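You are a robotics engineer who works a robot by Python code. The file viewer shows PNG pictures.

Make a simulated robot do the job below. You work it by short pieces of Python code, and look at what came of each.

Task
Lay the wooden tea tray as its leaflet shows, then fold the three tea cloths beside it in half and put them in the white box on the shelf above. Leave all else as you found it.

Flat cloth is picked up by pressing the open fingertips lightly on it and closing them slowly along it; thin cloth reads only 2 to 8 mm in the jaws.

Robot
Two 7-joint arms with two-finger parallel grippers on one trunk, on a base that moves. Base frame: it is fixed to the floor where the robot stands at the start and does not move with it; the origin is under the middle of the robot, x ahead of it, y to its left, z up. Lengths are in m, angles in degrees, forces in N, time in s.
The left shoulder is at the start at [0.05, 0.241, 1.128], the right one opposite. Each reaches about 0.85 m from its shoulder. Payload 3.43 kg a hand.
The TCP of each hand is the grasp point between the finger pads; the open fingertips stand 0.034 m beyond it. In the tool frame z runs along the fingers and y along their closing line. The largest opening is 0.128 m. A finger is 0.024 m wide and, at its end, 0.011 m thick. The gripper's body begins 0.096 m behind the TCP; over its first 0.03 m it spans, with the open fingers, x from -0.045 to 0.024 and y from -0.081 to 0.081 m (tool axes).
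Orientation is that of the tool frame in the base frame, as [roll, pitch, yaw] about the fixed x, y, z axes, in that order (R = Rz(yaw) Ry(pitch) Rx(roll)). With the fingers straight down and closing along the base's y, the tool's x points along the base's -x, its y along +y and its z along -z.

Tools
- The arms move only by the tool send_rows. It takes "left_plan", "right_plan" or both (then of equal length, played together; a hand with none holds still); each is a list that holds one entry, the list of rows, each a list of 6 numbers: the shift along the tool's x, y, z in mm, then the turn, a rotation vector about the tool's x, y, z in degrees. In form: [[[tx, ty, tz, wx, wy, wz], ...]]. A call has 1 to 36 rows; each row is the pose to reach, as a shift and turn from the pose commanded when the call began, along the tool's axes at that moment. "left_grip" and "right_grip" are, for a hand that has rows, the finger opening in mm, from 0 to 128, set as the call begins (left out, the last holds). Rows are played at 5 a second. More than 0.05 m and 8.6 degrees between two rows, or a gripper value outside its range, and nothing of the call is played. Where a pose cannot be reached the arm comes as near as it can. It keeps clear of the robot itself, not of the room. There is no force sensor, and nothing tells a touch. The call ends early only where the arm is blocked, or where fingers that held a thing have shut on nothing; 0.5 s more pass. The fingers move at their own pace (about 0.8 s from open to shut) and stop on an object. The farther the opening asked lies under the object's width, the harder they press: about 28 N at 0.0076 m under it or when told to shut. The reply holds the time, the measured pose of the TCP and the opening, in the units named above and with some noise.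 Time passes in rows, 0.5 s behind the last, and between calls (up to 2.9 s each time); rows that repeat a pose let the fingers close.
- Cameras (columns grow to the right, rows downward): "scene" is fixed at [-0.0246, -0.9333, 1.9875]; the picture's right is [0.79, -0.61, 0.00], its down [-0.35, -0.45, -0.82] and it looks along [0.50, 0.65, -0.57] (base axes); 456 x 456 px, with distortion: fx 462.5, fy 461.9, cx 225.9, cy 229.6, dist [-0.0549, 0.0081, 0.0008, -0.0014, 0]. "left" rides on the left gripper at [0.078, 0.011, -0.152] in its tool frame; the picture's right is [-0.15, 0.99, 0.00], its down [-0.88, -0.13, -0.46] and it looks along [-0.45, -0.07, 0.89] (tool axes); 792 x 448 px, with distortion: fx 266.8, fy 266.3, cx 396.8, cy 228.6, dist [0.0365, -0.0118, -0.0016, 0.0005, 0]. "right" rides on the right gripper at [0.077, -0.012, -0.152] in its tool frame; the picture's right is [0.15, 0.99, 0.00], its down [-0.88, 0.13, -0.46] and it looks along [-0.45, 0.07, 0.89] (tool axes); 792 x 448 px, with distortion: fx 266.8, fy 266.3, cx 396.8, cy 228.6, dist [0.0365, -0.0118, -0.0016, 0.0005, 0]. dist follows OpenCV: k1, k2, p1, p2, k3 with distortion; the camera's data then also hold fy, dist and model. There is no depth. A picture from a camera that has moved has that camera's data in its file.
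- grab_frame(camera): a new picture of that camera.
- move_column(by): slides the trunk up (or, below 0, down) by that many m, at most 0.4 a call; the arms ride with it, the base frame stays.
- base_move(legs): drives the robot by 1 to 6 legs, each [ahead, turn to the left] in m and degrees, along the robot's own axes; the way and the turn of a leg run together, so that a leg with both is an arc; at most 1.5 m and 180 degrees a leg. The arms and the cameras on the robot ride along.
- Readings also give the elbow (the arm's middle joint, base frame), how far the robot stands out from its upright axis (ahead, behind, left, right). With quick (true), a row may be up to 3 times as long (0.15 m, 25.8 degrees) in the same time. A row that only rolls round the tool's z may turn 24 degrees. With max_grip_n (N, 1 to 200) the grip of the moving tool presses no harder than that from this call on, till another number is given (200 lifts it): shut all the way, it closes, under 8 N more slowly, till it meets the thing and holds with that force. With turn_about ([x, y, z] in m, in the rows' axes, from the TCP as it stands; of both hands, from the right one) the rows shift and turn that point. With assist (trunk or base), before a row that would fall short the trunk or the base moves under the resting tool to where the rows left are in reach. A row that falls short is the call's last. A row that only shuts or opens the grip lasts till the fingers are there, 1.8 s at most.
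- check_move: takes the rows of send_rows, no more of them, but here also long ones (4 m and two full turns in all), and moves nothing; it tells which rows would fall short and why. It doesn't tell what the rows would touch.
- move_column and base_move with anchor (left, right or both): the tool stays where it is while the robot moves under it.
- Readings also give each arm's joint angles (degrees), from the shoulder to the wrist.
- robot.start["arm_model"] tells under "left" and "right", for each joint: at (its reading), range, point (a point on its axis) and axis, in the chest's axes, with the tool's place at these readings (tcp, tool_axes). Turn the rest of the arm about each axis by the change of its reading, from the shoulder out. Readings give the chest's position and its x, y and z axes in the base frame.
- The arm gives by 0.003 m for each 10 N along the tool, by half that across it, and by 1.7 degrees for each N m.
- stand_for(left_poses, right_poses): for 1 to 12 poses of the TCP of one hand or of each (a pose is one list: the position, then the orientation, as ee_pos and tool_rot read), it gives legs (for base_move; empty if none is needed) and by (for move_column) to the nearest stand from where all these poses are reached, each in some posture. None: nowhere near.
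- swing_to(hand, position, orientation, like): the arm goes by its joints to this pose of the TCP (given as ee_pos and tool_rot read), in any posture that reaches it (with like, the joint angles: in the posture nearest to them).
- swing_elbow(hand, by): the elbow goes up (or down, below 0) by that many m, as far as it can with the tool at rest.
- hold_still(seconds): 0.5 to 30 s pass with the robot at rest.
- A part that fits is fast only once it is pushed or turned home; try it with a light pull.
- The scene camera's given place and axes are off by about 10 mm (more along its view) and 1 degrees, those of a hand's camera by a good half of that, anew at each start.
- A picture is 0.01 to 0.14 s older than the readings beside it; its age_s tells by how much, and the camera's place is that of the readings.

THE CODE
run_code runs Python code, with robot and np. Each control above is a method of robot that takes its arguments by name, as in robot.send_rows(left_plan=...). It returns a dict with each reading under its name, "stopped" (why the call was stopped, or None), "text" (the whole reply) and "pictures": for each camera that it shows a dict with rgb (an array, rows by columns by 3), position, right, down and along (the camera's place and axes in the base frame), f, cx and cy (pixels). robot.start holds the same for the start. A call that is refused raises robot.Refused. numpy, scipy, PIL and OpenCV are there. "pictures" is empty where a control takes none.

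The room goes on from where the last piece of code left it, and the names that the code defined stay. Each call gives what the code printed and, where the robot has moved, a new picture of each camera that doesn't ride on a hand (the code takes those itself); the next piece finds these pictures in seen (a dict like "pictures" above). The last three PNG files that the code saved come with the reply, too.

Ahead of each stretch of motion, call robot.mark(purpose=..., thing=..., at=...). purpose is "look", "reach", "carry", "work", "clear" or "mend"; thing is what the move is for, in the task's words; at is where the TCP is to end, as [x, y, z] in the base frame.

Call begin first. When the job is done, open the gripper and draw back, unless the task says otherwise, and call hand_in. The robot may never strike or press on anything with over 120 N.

Request:
begin()

```text
The code runs in /workdir/runs/start0.
time_s: 0.0
left_ee_pos: [0.4327, 0.0834, 1.0002]
left_tool_rot: [180.0, -0.1, -179.6]
left_opening: 0.128
left_joint angles: [102.7, 26.5, -86.1, 98.6, 102.8, -97.7, 73.7]
left_elbow: [0.329, 0.362, 1.192]
right_ee_pos: [0.3309, -0.1716, 1.3276]
right_tool_rot: [180.0, 0.1, 180.0]
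right_opening: 0.128
right_joint angles: [169.6, 18.6, -132.0, 69.9, -22.4, 115.2, -142.5]
right_elbow: [0.117, -0.326, 1.419]
trunk travel left (down, up): [-0.299, 0.102]
robot x, y, heading: [0.0033, 0.0003, 0.1]
stands out: [0.48, 0.28, 0.42, 0.4]
chest position: [0.0, 0.0, 1.1279]
chest axes: [[1.0, 0.0, 0.0], [0.0, 1.0, 0.0], [0.0, 0.0, 1.0]]
at 0 s; pictures: scene
```

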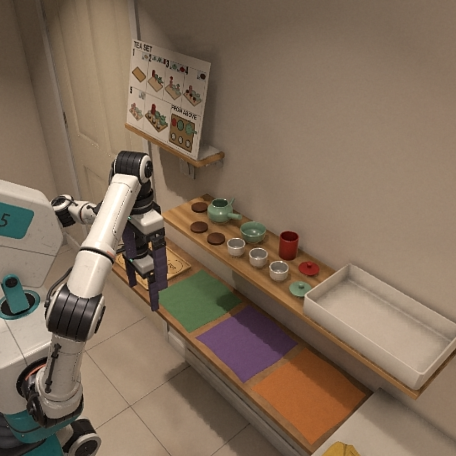

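```python
import numpy as np, cv2, os
from PIL import Image
print(robot.start.keys())
print({k:v for k,v in robot.start.items() if k not in ('pictures',)})
for c in ['scene','left','right']:
    r=robot.grab_frame(camera=c)
    p=r['pictures'][c]
    print(c,{k:v for k,v in p.items() if k!='rgb'})
    im=Image.fromarray(p['rgb'])
    if c=='scene': im=im.resize((1368,1368),Image.LANCZOS)
    else: im=im.resize((1584,896),Image.LANCZOS)
    im.save(f'{c}.png')
```

```text
dict_keys(['stopped', 'text', 'time_s', 'left_ee_pos', 'left_tool_rot', 'left_opening', 'left_joint angles', 'left_elbow', 'right_ee_pos', 'right_tool_rot', 'right_opening', 'right_joint angles', 'right_elbow', 'trunk travel left (down, up)', 'robot x, y, heading', 'stands out', 'chest position', 'chest axes', 'pictures', 'arm_model'])
{'stopped': None, 'text': 'time_s: 0.0\nleft_ee_pos: [0.4327, 0.0834, 1.0002]\nleft_tool_rot: [180.0, -0.1, -179.6]\nleft_opening: 0.128\nleft_joint angles: [102.7, 26.5, -86.1, 98.6, 102.8, -97.7, 73.7]\nleft_elbow: [0.329, 0.362, 1.192]\nright_ee_pos: [0.3309, -0.1716, 1.3276]\nright_tool_rot: [180.0, 0.1, 180.0]\nright_opening: 0.128\nright_joint angles: [169.6, 18.6, -132.0, 69.9, -22.4, 115.2, -142.5]\nright_elbow: [0.117, -0.326, 1.419]\ntrunk travel left (down, up): [-0.299, 0.102]\nrobot x, y, heading: [0.0033, 0.0003, 0.1]\nstands out: [0.48, 0.28, 0.42, 0.4]\nchest position: [0.0, 0.0, 1.1279]\nchest axes: [[1.0, 0.0, 0.0], [0.0, 1.0, 0.0], [0.0, 0.0, 1.0]]', 'time_s': 0.0, 'left_ee_pos': [0.4327, 0.0834, 1.0002], 'left_tool_rot': [180.0, -0.1, -179.6], 'left_opening': 0.128, 'left_joint angles': [102.7, 26.5, -86.1, 98.6, 102.8, -97.7, 73.7], 'left_elbow': [0.329, 0.362, 1.192], 'right_ee_pos': [0.3309, -0.1716, 1.3276], 'right_tool_rot': [180.0, 0.1, 180.0], 'right_opening':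 0.128, 'right_joint angles': [169.6, 18.6, -132.0, 69.9, -22.4, 115.2, -142.5], 'right_elbow': [0.117, -0.326, 1.419], 'trunk travel left (down, up)': [-0.299, 0.102], 'robot x, y, heading': [0.0033, 0.0003, 0.1], 'stands out': [0.48, 0.28, 0.42, 0.4], 'chest position': [0.0, 0.0, 1.1279], 'chest axes': [[1.0, 0.0, 0.0], [0.0, 1.0, 0.0], [0.0, 0.0, 1.0]], 'arm_model': {'left': {'at': [102.7, 26.54, -86.15, 98.59, 102.81, -97.67, 73.72], 'range': [[-66.0, 170.0], [-23.0, 147.0], [-147.0, 147.0], [2.0, 144.0], [-164.0, 164.0], [-115.0, 115.0], [-172.0, 172.0]], 'point': [[0.05, 0.1768, 0.0], [0.05, 0.2412, 0.0], [0.1312, 0.2827, 0.0183], [0.3289, 0.3618, 0.0642], [0.3748, 0.2769, 0.0813], [0.433, 0.0832, 0.1083], [0.4329, 0.0833, 0.0533]], 'axis': [[0.0, -1.0, 0.0], [-0.2198, 0.0, 0.9755], [-0.8727, -0.4469, -0.1966], [0.2486, -0.0601, -0.9667], [-0.2852, 0.9493, -0.1323], [-0.9578, -0.2876, 0.0009], [0.0012, -0.0008, 1.0]], 'slides': [False, False, False, False, False, False, False], 'tcp': [0.4327, 0.0834, -0.1277], 'tool_axes': [[-1.0, -0.0075, 0.0012], [-0.0075, 1.0, 0.0009], [-0.0012, 0.0008, -1.0]]}, 'right': {'at': [169.61, 18.64, -132.03, 69.91, -22.41, 115.16, -142.48], 'range': [[-66.0, 170.0], [-23.0, 147.0], [-147.0, 147.0], [2.0, 144.0], [-164.0, 164.0], [-115.0, 115.0], [-172.0, 172.0]], 'point': [[0.05, -0.1767, 0.0], [0.05, -0.2411, 0.0], [0.0659, -0.2709, 0.0867], [0.117, -0.3262, 0.2912], [0.1843, -0.2841, 0.3488], [0.3307, -0.1716, 0.4357], [0.3307, -0.1716, 0.3807]], 'axis': [[0.0, -1.0, 0.0], [0.9836, 0.0, -0.1804], [0.171, -0.3196, 0.932], [-0.692, 0.6344, 0.3445], [0.7174, 0.5512, 0.426], [-0.6091, 0.7931, -0.0004], [0.001, 0.0003, -1.0]], 'slides': [False, False, False, False, False, False, False], 'tcp': [0.3309, -0.1716, 0.1997], 'tool_axes': [[-1.0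, 0.0, -0.001], [0.0, 1.0, 0.0003], [0.001, 0.0003, -1.0]]}}}
scene {'position': array([-0.0246, -0.9333,  1.9875]), 'right': array([ 0.7892, -0.6141,  0.    ]), 'down': array([-0.3514, -0.4515, -0.8202]), 'along': array([ 0.5037,  0.6473, -0.5721]), 'f': 462.5, 'cx': 225.9, 'cy': 229.6, 'fy': 461.9, 'dist': array([-0.0549,  0.0081,  0.0008, -0.0014,  0.    ]), 'model': 'radial', 'age_s': 0.13}
left {'position': array([0.3555, 0.094 , 1.1526]), 'right': array([0.139 , 0.9903, 0.0023]), 'down': array([ 0.8814, -0.1249,  0.4556]), 'along': array([ 0.4514, -0.0614, -0.8902]), 'f': 266.8, 'cx': 396.8, 'cy': 228.6, 'fy': 266.3, 'dist': array([ 0.0365, -0.0118, -0.0016,  0.0005,  0.    ]), 'model': 'radial', 'age_s': 0.118}
right {'position': array([ 0.2538, -0.1829,  1.4806]), 'right': array([-0.1464,  0.9892,  0.0013]), 'down': array([0.8796, 0.1295, 0.4578]), 'along': array([ 0.4527,  0.0682, -0.889 ]), 'f': 266.8, 'cx': 396.8, 'cy': 228.6, 'fy': 266.3, 'dist': array([ 0.0365, -0.0118, -0.0016,  0.0005,  0.    ]), 'model': 'radial', 'age_s': 0.118}
at 0 s; pictures: scene.png, left.png, right.png
```

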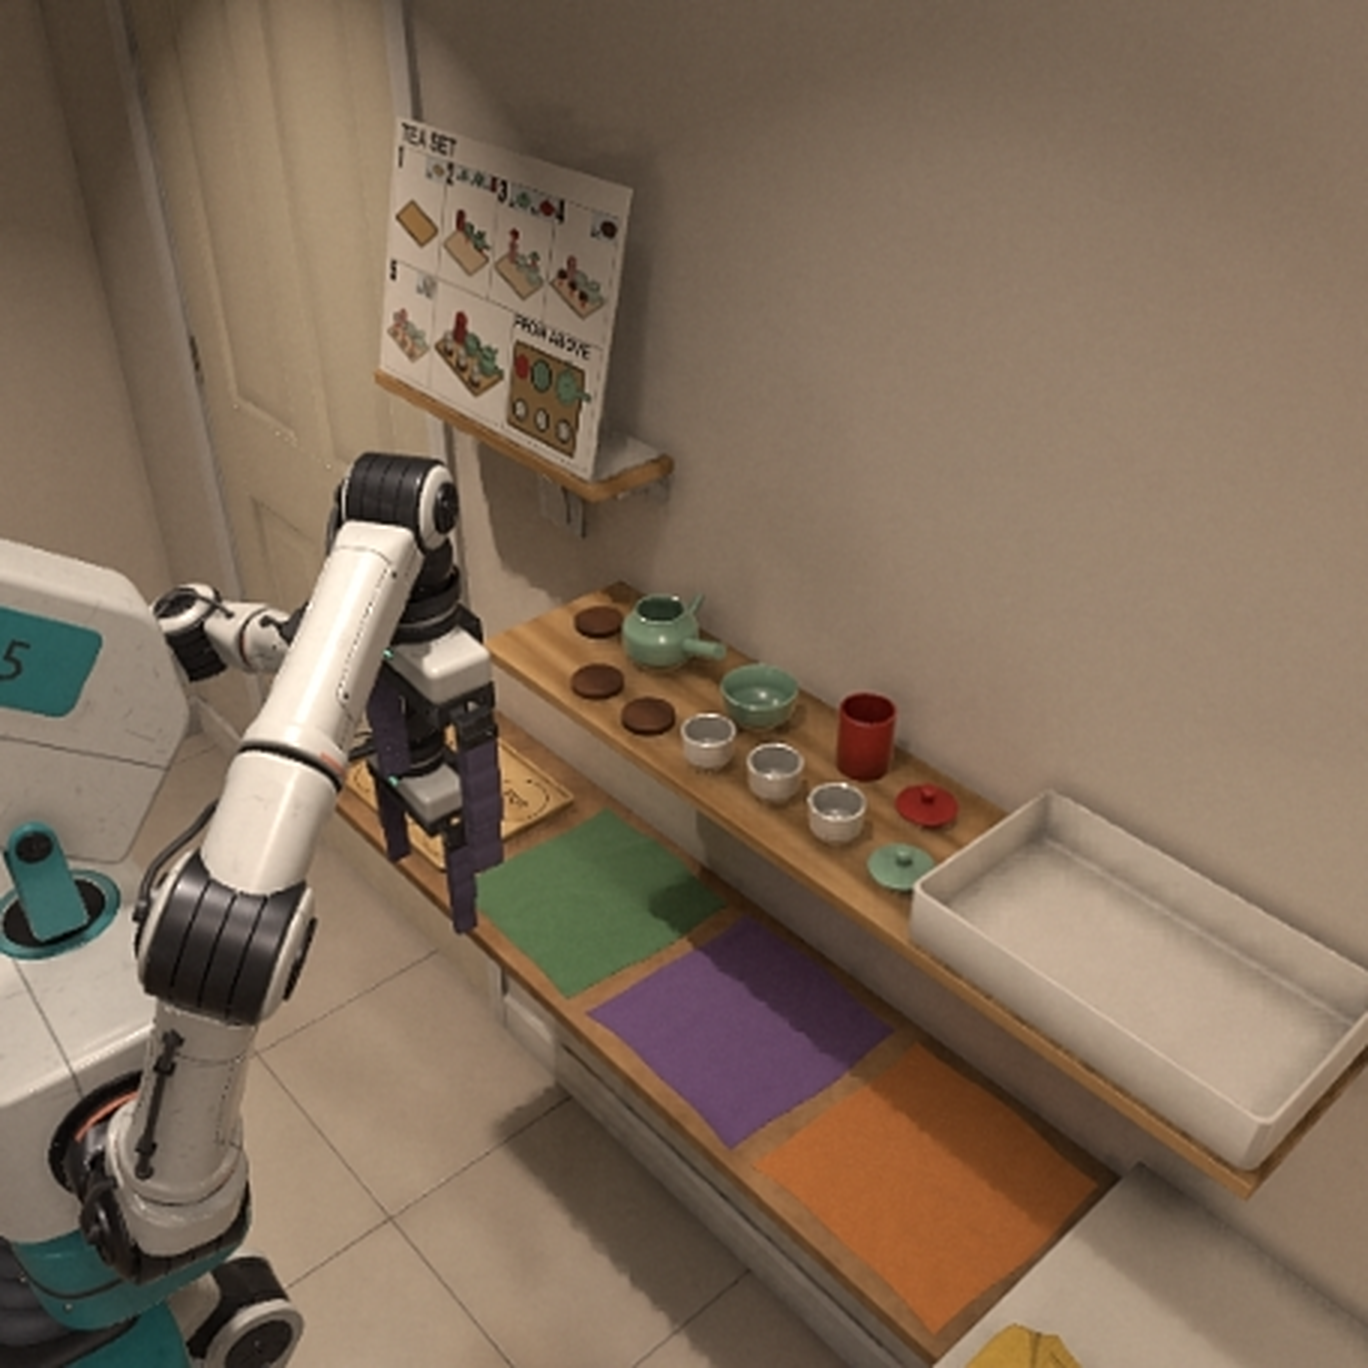

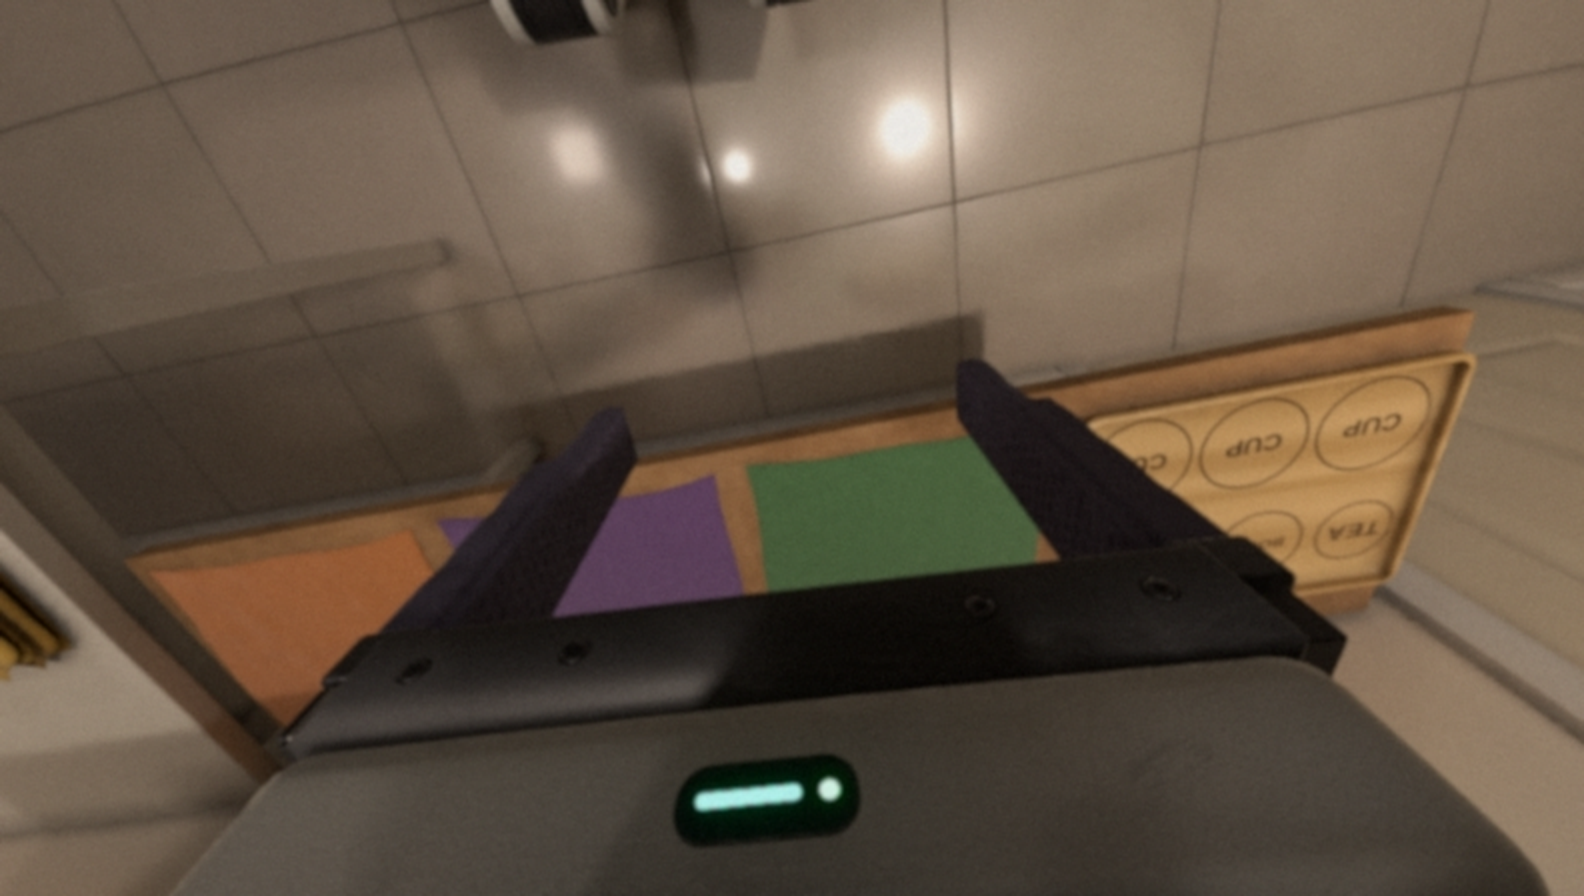

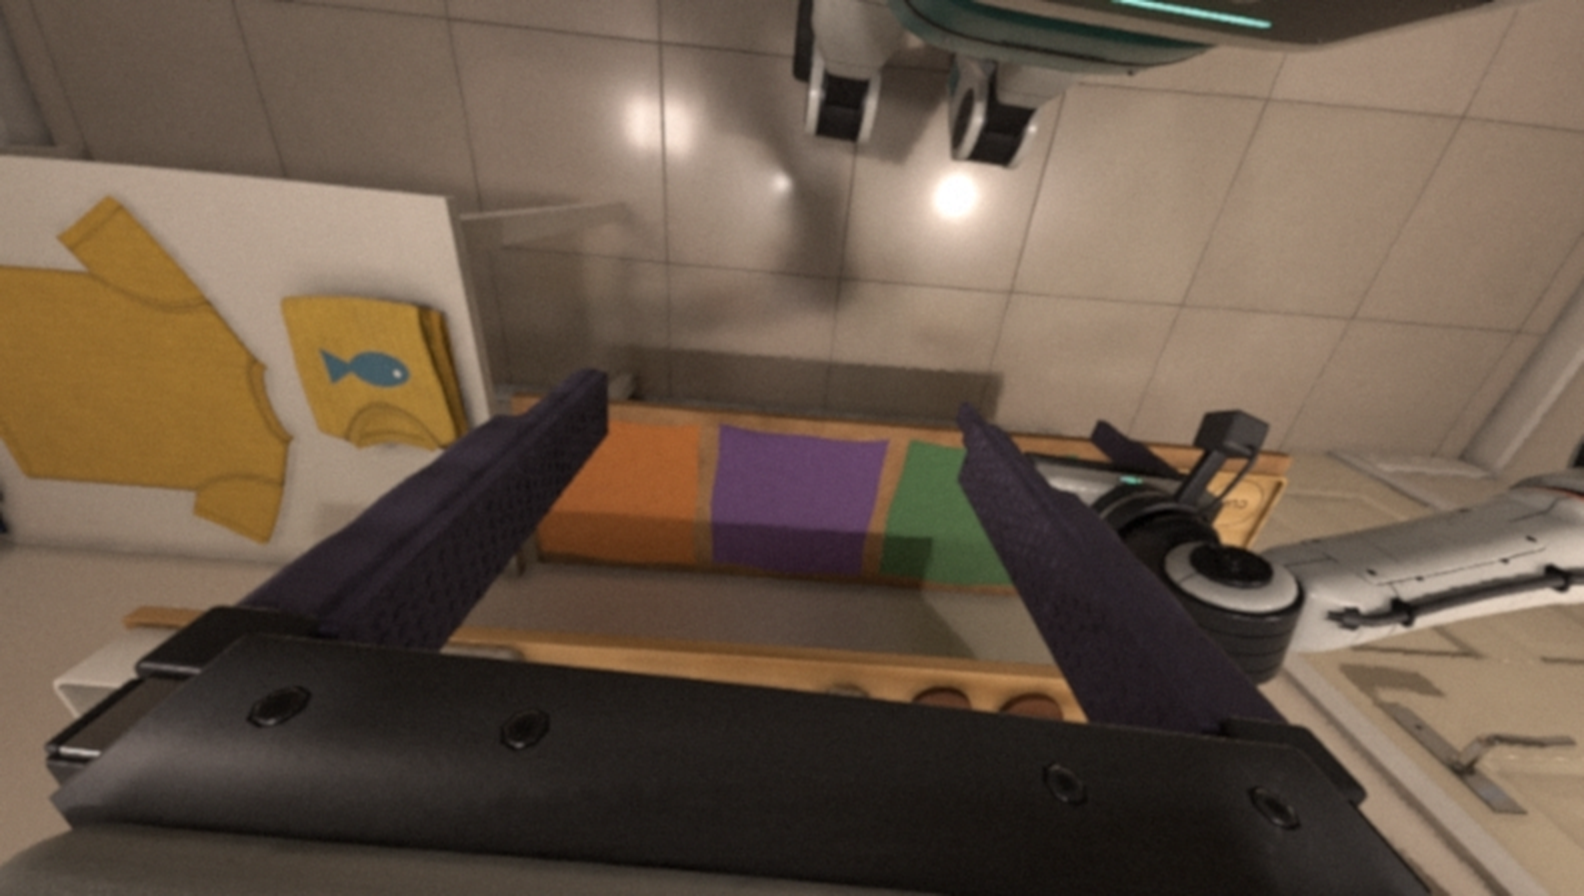

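```python
def avg(c,n=8):
    ps=[robot.grab_frame(camera=c)['pictures'][c] for _ in range(n)]
    p=dict(ps[-1]); p['rgb']=np.mean([q['rgb'].astype(float) for q in ps],0)
    return p
def crop(p,x0,y0,x1,y1,s,name,gain=1.0,grid=0):
    a=np.clip(p['rgb'][y0:y1,x0:x1].astype(float)*gain,0,255).astype(np.uint8)
    a=cv2.resize(a,None,fx=s,fy=s,interpolation=cv2.INTER_CUBIC)
    if grid:
        a=a.copy()
        for x in range((x0//grid+1)*grid,x1,grid):
            X=int((x-x0+.5)*s); cv2.line(a,(X,0),(X,8),(0,255,255),1); cv2.putText(a,str(x),(X-12,20),0,.4,(0,255,255),1)
        for y in range((y0//grid+1)*grid,y1,grid):
            Y=int((y-y0+.5)*s); cv2.line(a,(0,Y),(8,Y),(0,255,255),1); cv2.putText(a,str(y),(10,Y+4),0,.4,(0,255,255),1)
    Image.fromarray(a).save(name)
S0=avg('scene',12); L0=avg('left',4); R0=avg('right',4)
crop(S0,115,30,225,170,9,'a.png',1.3)
crop(S0,150,180,330,320,8,'b.png',1.3,10)
crop(S0,100,220,400,456,5,'c.png',1.3,20)
```

```text
at 0 s; pictures: a.png, b.png, c.png
```

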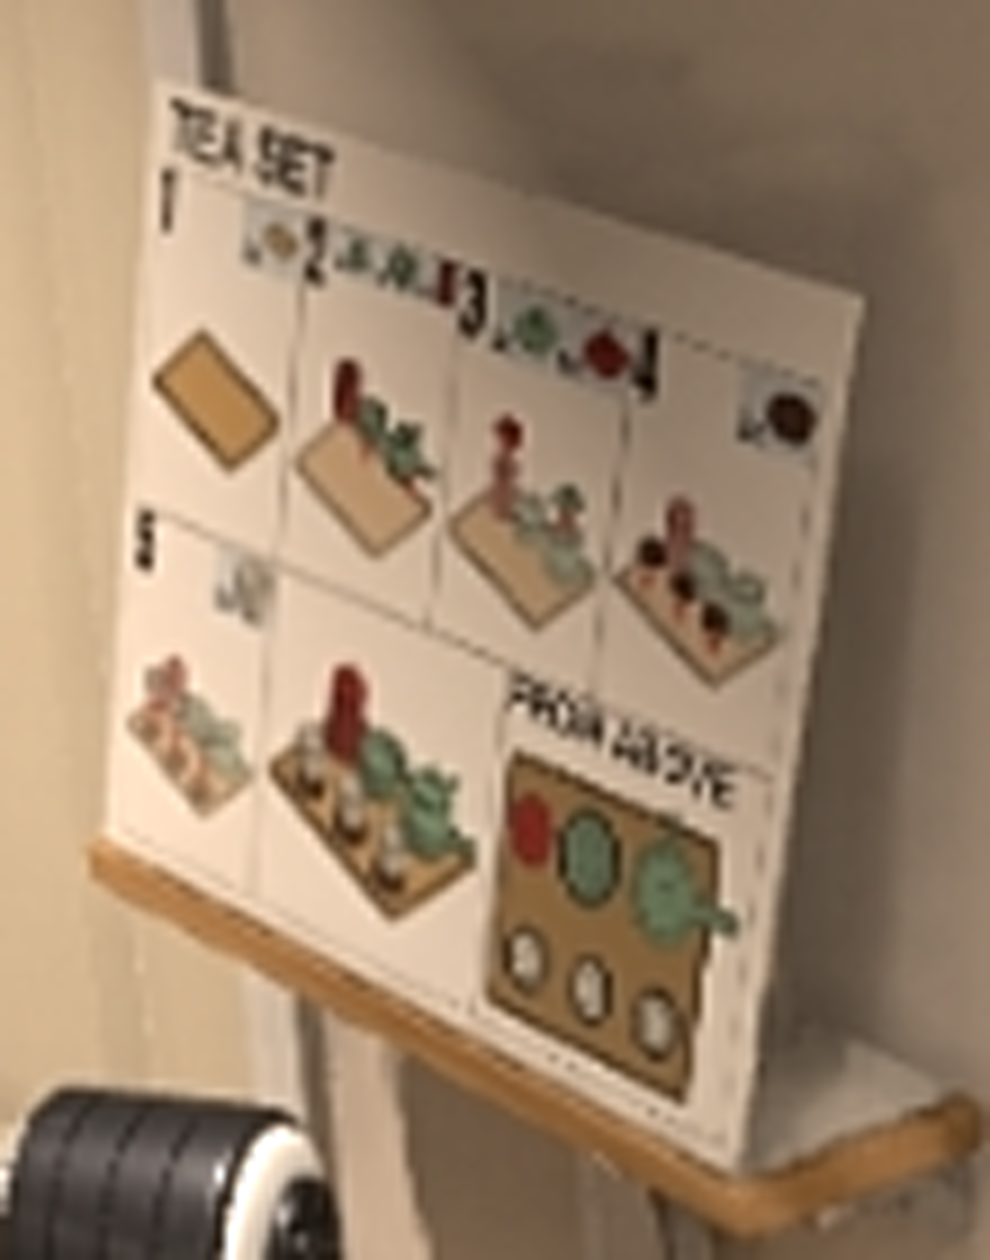

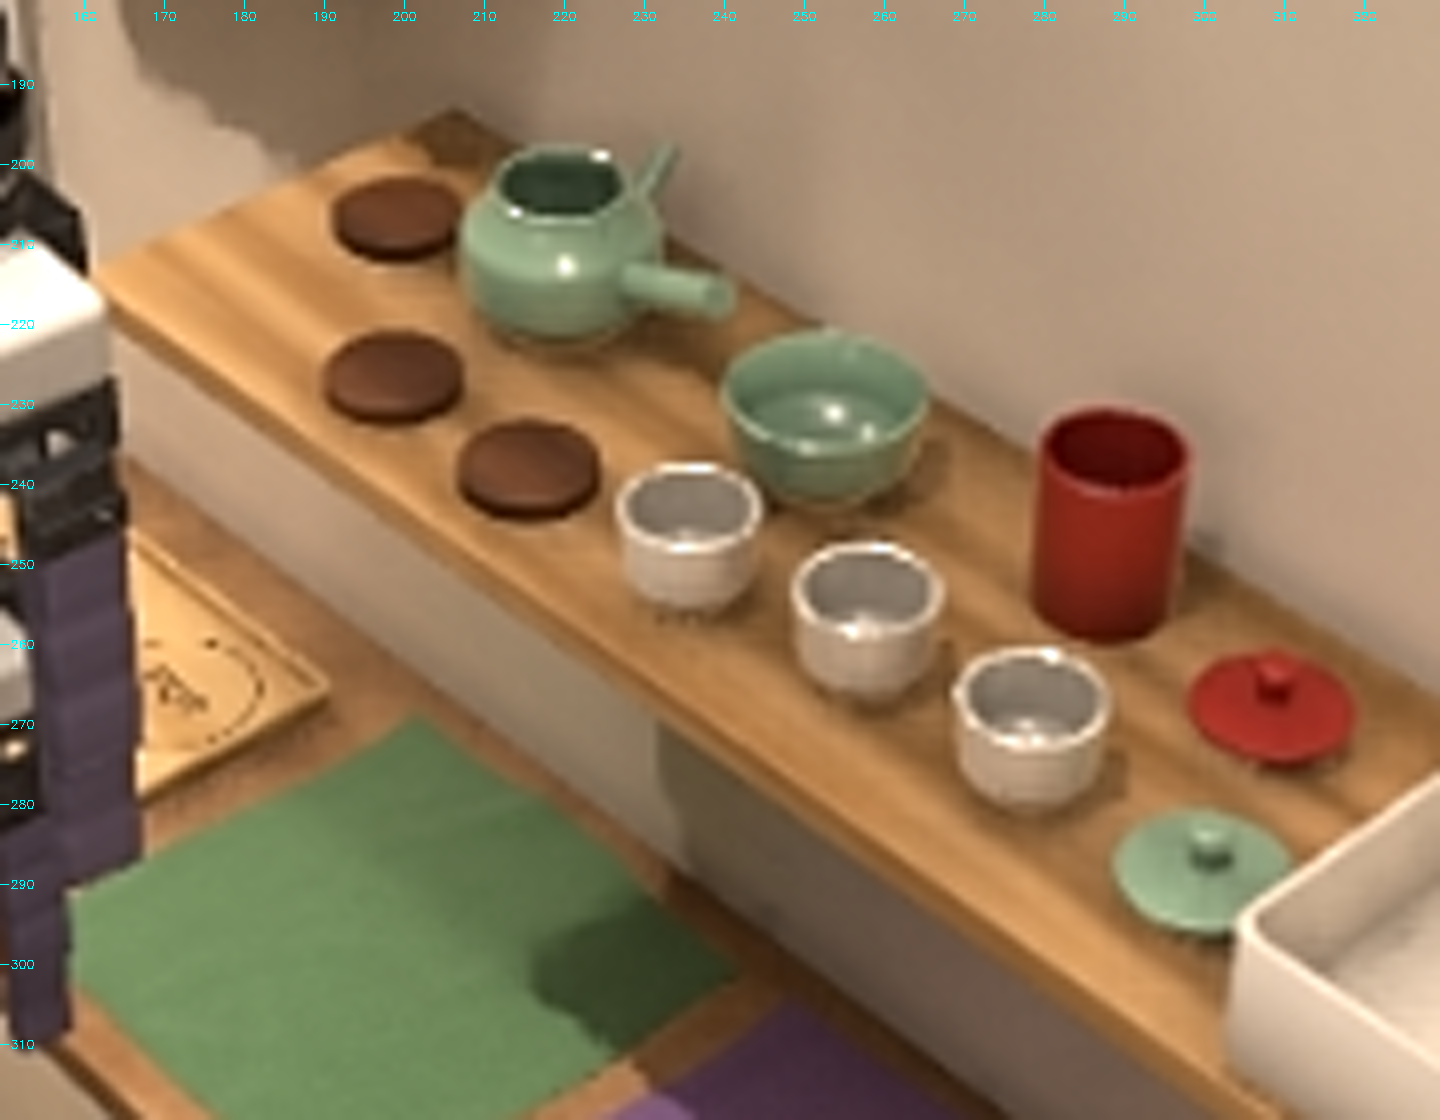

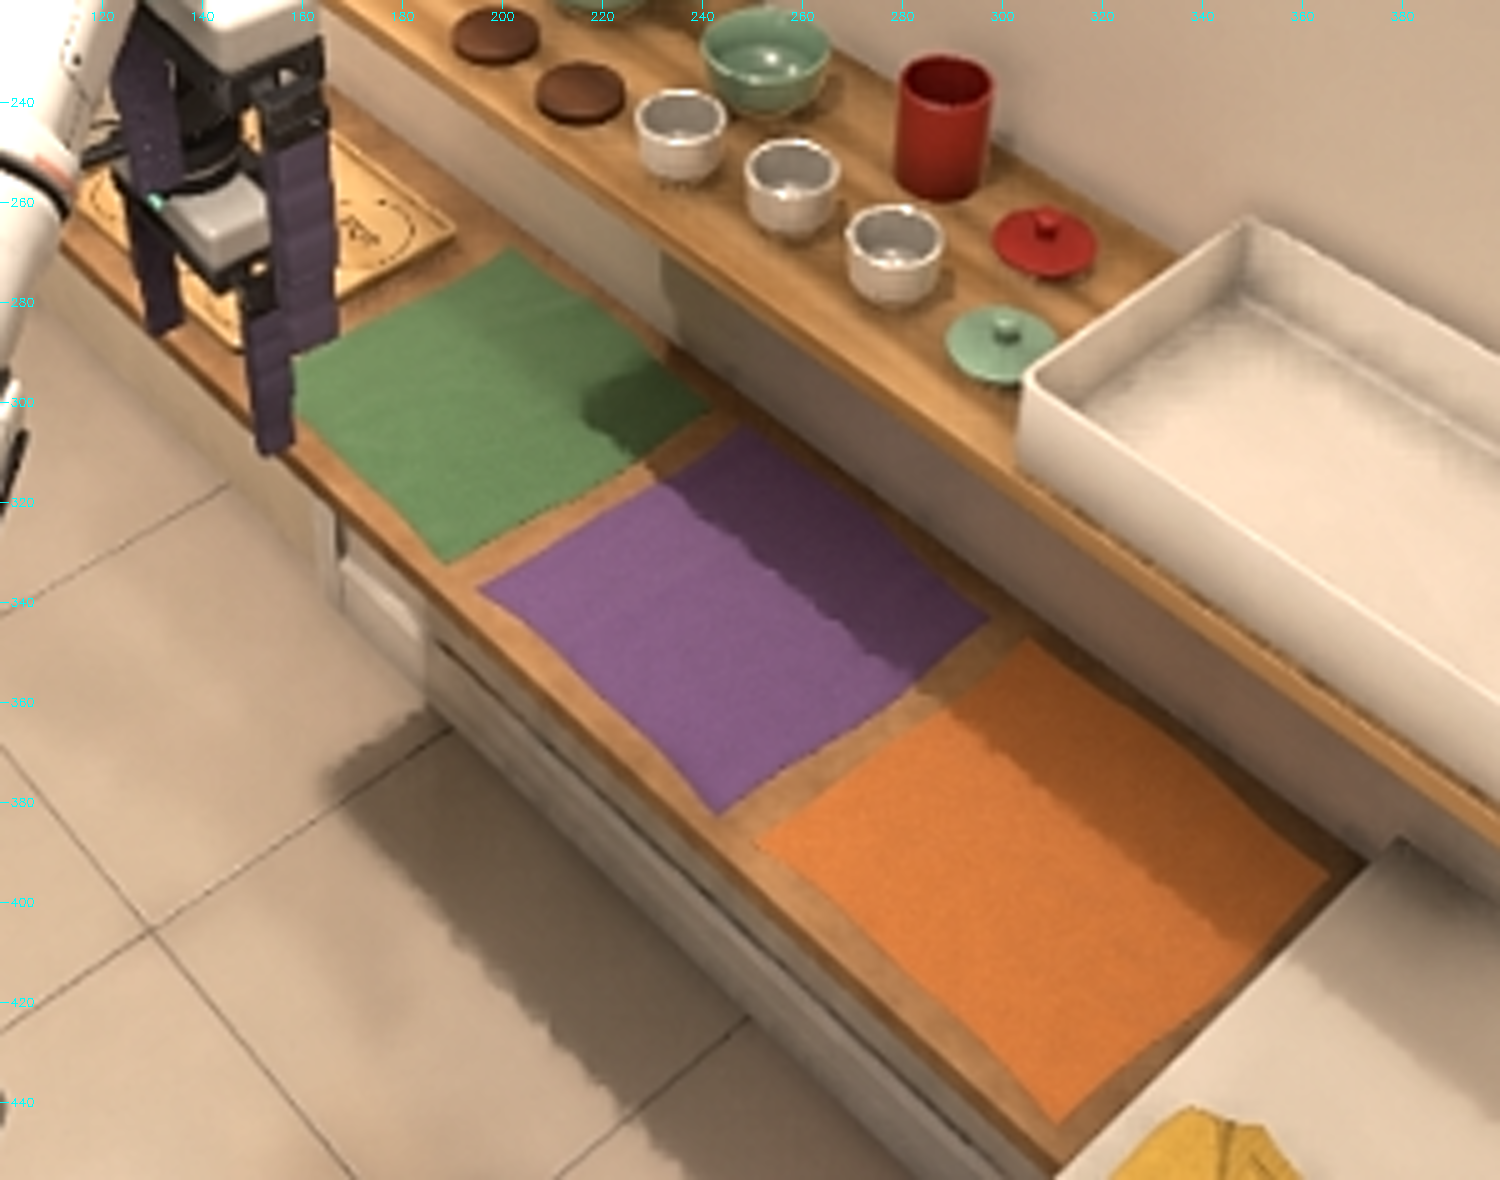

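```python
crop(L0,520,140,760,320,6,'a.png',1.3,20)
crop(L0,50,200,540,380,3,'b.png',1.3,20)
crop(R0,230,170,680,380,3.5,'c.png',1.3,20)
```

```text
at 0 s; pictures: a.png, b.png, c.png
```

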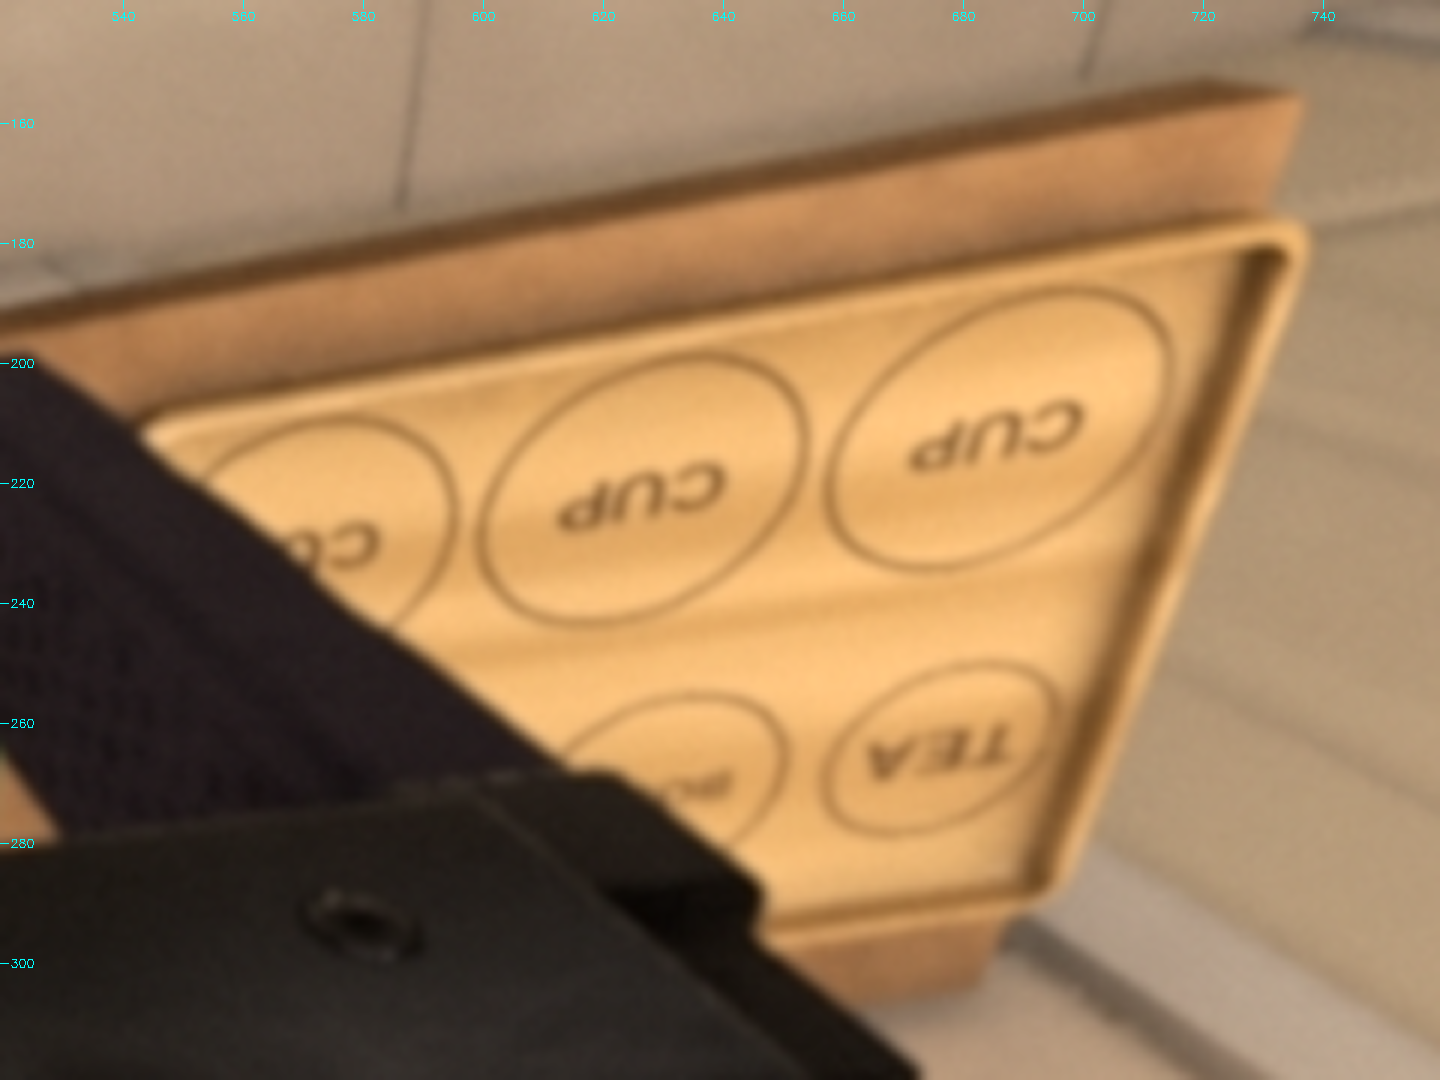

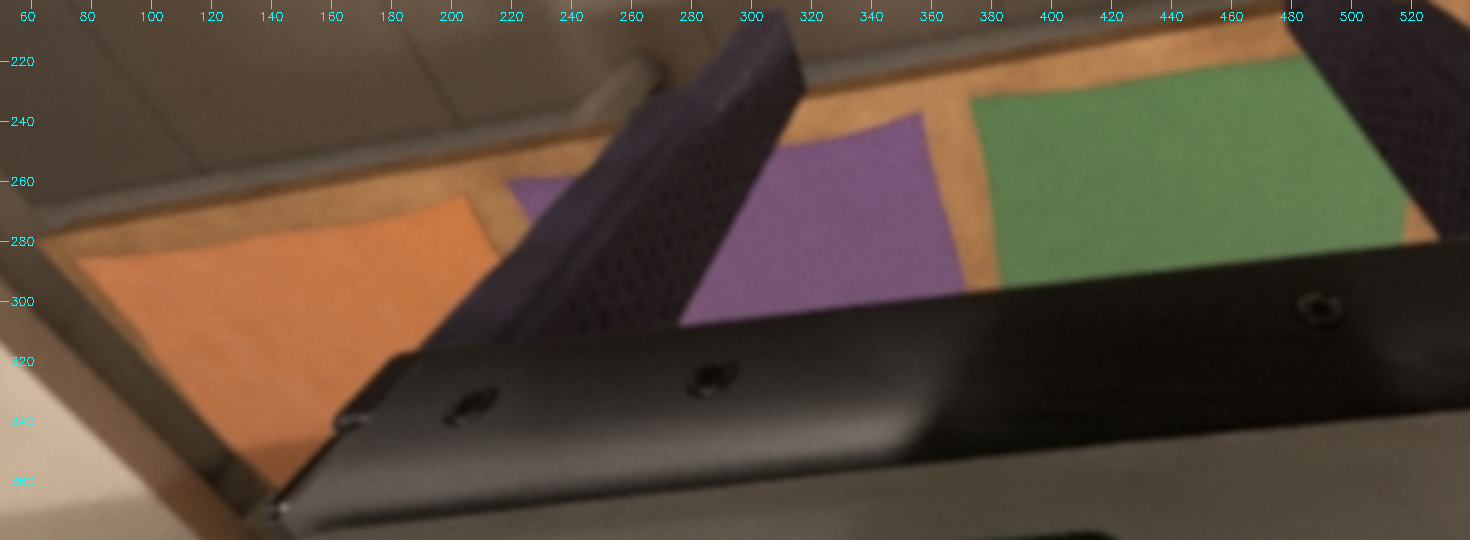

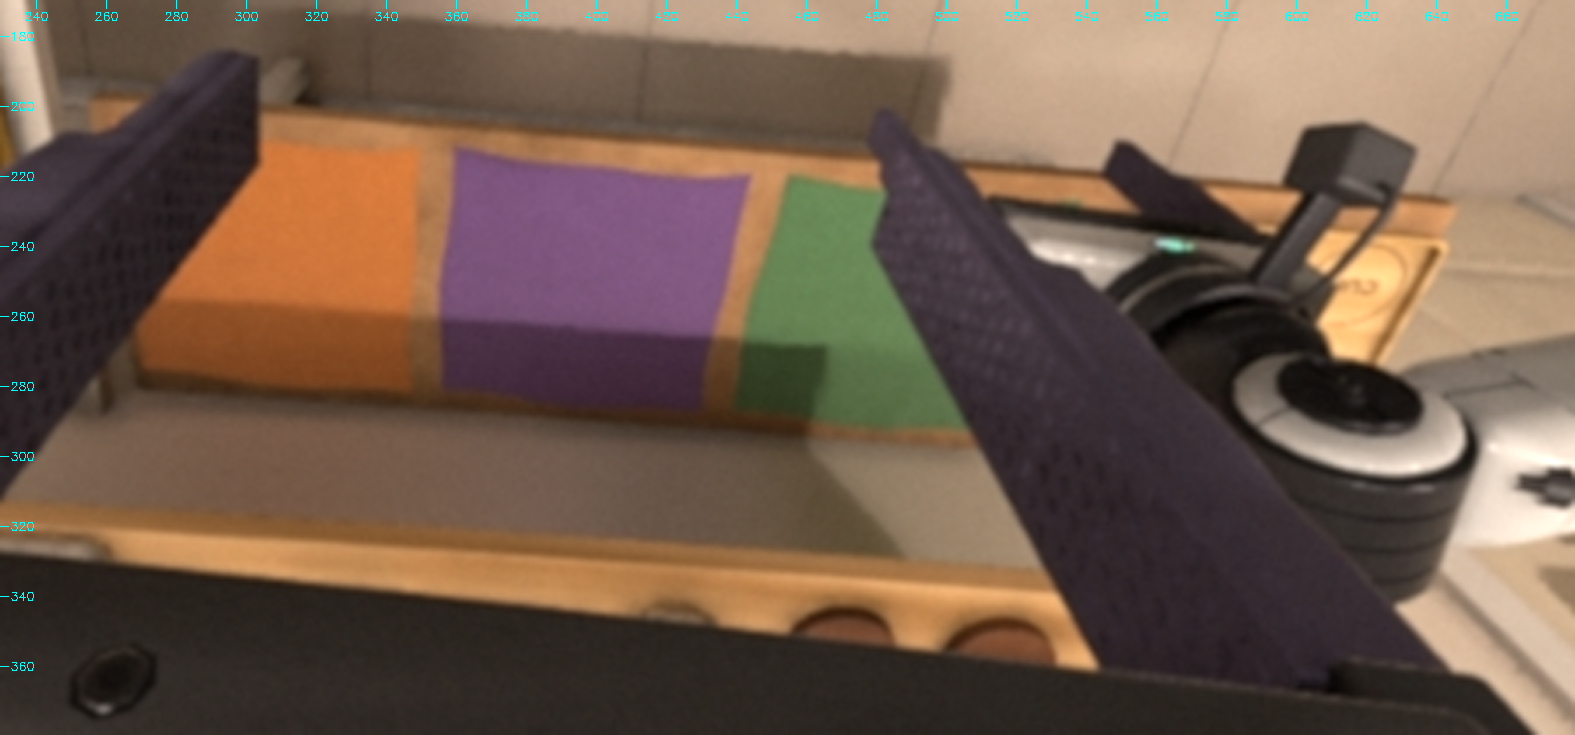

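```python
from scipy.spatial.transform import Rotation as Rot
from scipy.optimize import least_squares
np.set_printoptions(precision=4,suppress=True,linewidth=160)
def Kof(p): return np.array([[p['f'],0,p['cx']],[0,p['fy'],p['cy']],[0,0,1.]])
def Rof(p): return np.stack([p['right'],p['down'],p['along']],1)
def ray(p,uv):
    n=cv2.undistortPoints(np.array([[uv]],float),Kof(p),np.array(p['dist'],float))[0,0]
    d=Rof(p)@np.array([n[0],n[1],1]); return np.array(p['position'],float),d/np.linalg.norm(d)
def onz(p,uv,z):
    o,d=ray(p,uv); return o+d*(z-o[2])/d[2]
def onx(p,uv,x):
    o,d=ray(p,uv); return o+d*(x-o[0])/d[0]
def proj(p,X):
    X=np.atleast_2d(np.array(X,float)); c=(X-p['position'])@Rof(p)
    return cv2.projectPoints(c,np.zeros(3),np.zeros(3),Kof(p),np.array(p['dist'],float))[0][:,0]
def tri(*obs):
    A=np.zeros((3,3));b=np.zeros(3)
    for p,uv in obs:
        o,d=ray(p,uv); M=np.eye(3)-np.outer(d,d); A+=M;b+=M@o
    X=np.linalg.solve(A,b)
    return X,[np.round(proj(p,X)[0]-uv,1) for p,uv in obs]
def cp(x0,y0,s): return lambda X,Y:(x0+(X+.5)/s-.5,y0+(Y+.5)/s-.5)
s=cp(100,220,5); l=cp(50,200,3); r=cp(230,170,3.5)
pts={'g_fr':[(S0,s(446,566)),(L0,l(971,96)),(R0,r(787,175))],
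'p_fl':[(S0,s(476,590)),(L0,l(921,112)),(R0,r(751,175))],
'p_fr':[(S0,s(719,817)),(L0,l(505,178)),(R0,r(455,148))],
'o_fl':[(S0,s(753,846)),(L0,l(465,197)),(R0,r(419,151))],
'o_fr':[(S0,s(1058,1125)),(L0,l(75,257))],
'g_br':[(S0,s(712,408)),(R0,r(734,408))],
'p_bl':[(S0,s(742,424)),(R0,r(702,410))],
'p_br':[(S0,s(991,617)),(R0,r(445,388))],
'o_bl':[(S0,s(1028,639)),(R0,r(411,390))],
'o_br':[(S0,s(1330,876)),(R0,r(137,370))]}
for k,v in pts.items():
    print(k,tri(*v), tri(*v[1:])[0] if len(v)==3 else '')
```

```text
g_fr (array([0.558 , 0.0308, 0.7669]), [array([-0.7, -0.2]), array([2. , 3.4]), array([-1.3, -1.8])]) [0.5519 0.031  0.7783]
p_fl (array([0.5636, 0.0014, 0.7652]), [array([-0.6, -0.4]), array([1.9, 2.6]), array([-1.3, -1.6])]) [0.5578 0.0022 0.7765]
p_fr (array([ 0.5768, -0.2465,  0.7613]), [array([-0.8,  0.2]), array([1.8, 3.5]), array([-0.8, -1.6])]) [ 0.5732 -0.2437  0.7661]
o_fl (array([ 0.5837, -0.2754,  0.7602]), [array([-0. , -0.5]), array([1.3, 2. ]), array([-0.5, -1.7])]) [ 0.5823 -0.2732  0.7641]
o_fr (array([ 0.5927, -0.5254,  0.7604]), [array([-0.9,  1.1]), array([0.3, 2.2])]) 
g_br (array([0.8201, 0.0494, 0.7535]), [array([ 0.4, -0.7]), array([-0.1, -0.9])]) 
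p_bl (array([0.8228, 0.0173, 0.7593]), [array([ 0.4, -0.7]), array([-0.1, -0.8])]) 
p_br (array([ 0.8369, -0.2327,  0.7558]), [array([ 0.2, -0.4]), array([ 0. , -0.5])]) 
o_bl (array([ 0.8403, -0.2645,  0.76  ]), [array([ 0.3, -0.5]), array([ 0. , -0.5])]) 
o_br (array([ 0.8457, -0.5172,  0.7681]), [array([ 0.4, -0.7]), array([ 0.1, -0.7])])
at 0 s; pictures: none, as the robot has not moved
```

```python
for z in [0.76]:
    print('board front R', onz(R0,r(90,100),z),onz(R0,r(1455,207),z),'back',onz(R0,r(140,390),z),onz(R0,r(970,447),z))
    print('board L', onz(L0,(736.5,155.5),z), onz(L0,(682,304),z), onz(L0,l(45,240),z))
    print('tray', [onz(L0,u,z+.015) for u in [(738,176),(696,289),(541,209)]], onz(S0,(190.8,265.5),z+.015),onz(S0,s(238,348),z+.015))
    print('circles',[onz(L0,u,z+.006) for u in [(686,211),(626.5,221),(571,231),(676.5,264),(629,270)]],onz(S0,(171.5,266),z+.006))
b=cp(150,180,8)
for z in [0.95,1.0,1.03,1.05,1.1]:
    print(z,'shelf S',onz(S0,b(90,275),z),onz(S0,b(455,108),z),onz(S0,(416,395),z),' R',onz(R0,r(100,538),z),onz(R0,r(1050,590),z), onz(R0,(63,308),z))
    print('   saucers',onz(S0,b(393,372),z+.01),onz(S0,b(528,465),z+.01),'R near edges',onz(R0,r(1003,622),z+.01),onz(R0,r(845,612),z+.01))
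crop(R0,0,270,260,400,5,'a.png',1.3,20)
crop(S0,290,250,456,420,8,'b.png',1.2,10)
```

```text
board front R [ 0.5835 -0.5397  0.76  ] [0.5148 0.6043 0.76  ] back [ 0.8793 -0.5202  0.76  ] [0.8319 0.2901 0.76  ]
board L [0.5076 0.5595 0.76  ] [0.789  0.5759 0.76  ] [ 0.5742 -0.5322  0.76  ]
tray [array([0.5327, 0.5559, 0.775 ]), array([0.7394, 0.57  , 0.775 ]), array([0.5447, 0.2895, 0.775 ])] [0.7696 0.323  0.775 ] [0.5544 0.3069 0.775 ]
circles [array([0.5845, 0.512 , 0.766 ]), array([0.5894, 0.4275, 0.766 ]), array([0.5956, 0.3454, 0.766 ]), array([0.6865, 0.5298, 0.766 ]), array([0.6886, 0.4545, 0.766 ])] [0.7104 0.3787 0.766 ]
0.95 shelf S [0.7465 0.4947 0.95  ] [0.9947 0.5168 0.95  ] [ 0.8168 -0.6639  0.95  ]  R [ 0.8645 -0.4705  0.95  ] [0.8125 0.2763 0.95  ] [ 0.8775 -0.9551  0.95  ]
   saucers [0.8107 0.3141 0.96  ] [0.8162 0.211  0.96  ] R near edges [0.8427 0.2441 0.96  ] [0.8511 0.1166 0.96  ]
1.0 shelf S [0.7093 0.4259 1.    ] [0.9456 0.4469 1.    ] [ 0.7763 -0.6769  1.    ]  R [ 0.807  -0.4434  1.    ] [0.7598 0.233  1.    ] [ 0.8187 -0.8823  1.    ]
   saucers [0.77   0.2534 1.01  ] [0.7753 0.1553 1.01  ] R near edges [0.7861 0.2031 1.01  ] [0.7938 0.0878 1.01  ]
1.03 shelf S [0.687  0.3846 1.03  ] [0.9161 0.405  1.03  ] [ 0.7519 -0.6847  1.03  ]  R [ 0.7724 -0.4271  1.03  ] [0.7282 0.207  1.03  ] [ 0.7834 -0.8386  1.03  ]
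   saucers [0.7456 0.2169 1.04  ] [0.7508 0.1219 1.04  ] R near edges [0.7522 0.1785 1.04  ] [0.7594 0.0705 1.04  ]
1.05 shelf S [0.6722 0.3571 1.05  ] [0.8965 0.377  1.05  ] [ 0.7357 -0.6899  1.05  ]  R [ 0.7494 -0.4163  1.05  ] [0.7072 0.1897 1.05  ] [ 0.7599 -0.8095  1.05  ]
   saucers [0.7294 0.1927 1.06  ] [0.7344 0.0996 1.06  ] R near edges [0.7296 0.1621 1.06  ] [0.7364 0.059  1.06  ]
1.1 shelf S [0.635  0.2882 1.1   ] [0.8473 0.3071 1.1   ] [ 0.6952 -0.7029  1.1   ]  R [ 0.6919 -0.3892  1.1   ] [0.6545 0.1465 1.1   ] [ 0.7011 -0.7368  1.1   ]
   saucers [0.6887 0.132  1.11  ] [0.6935 0.0439 1.11  ] R near edges [0.673  0.1211 1.11  ] [0.679  0.0303 1.11  ]
at 0 s; pictures: a.png, b.png
```

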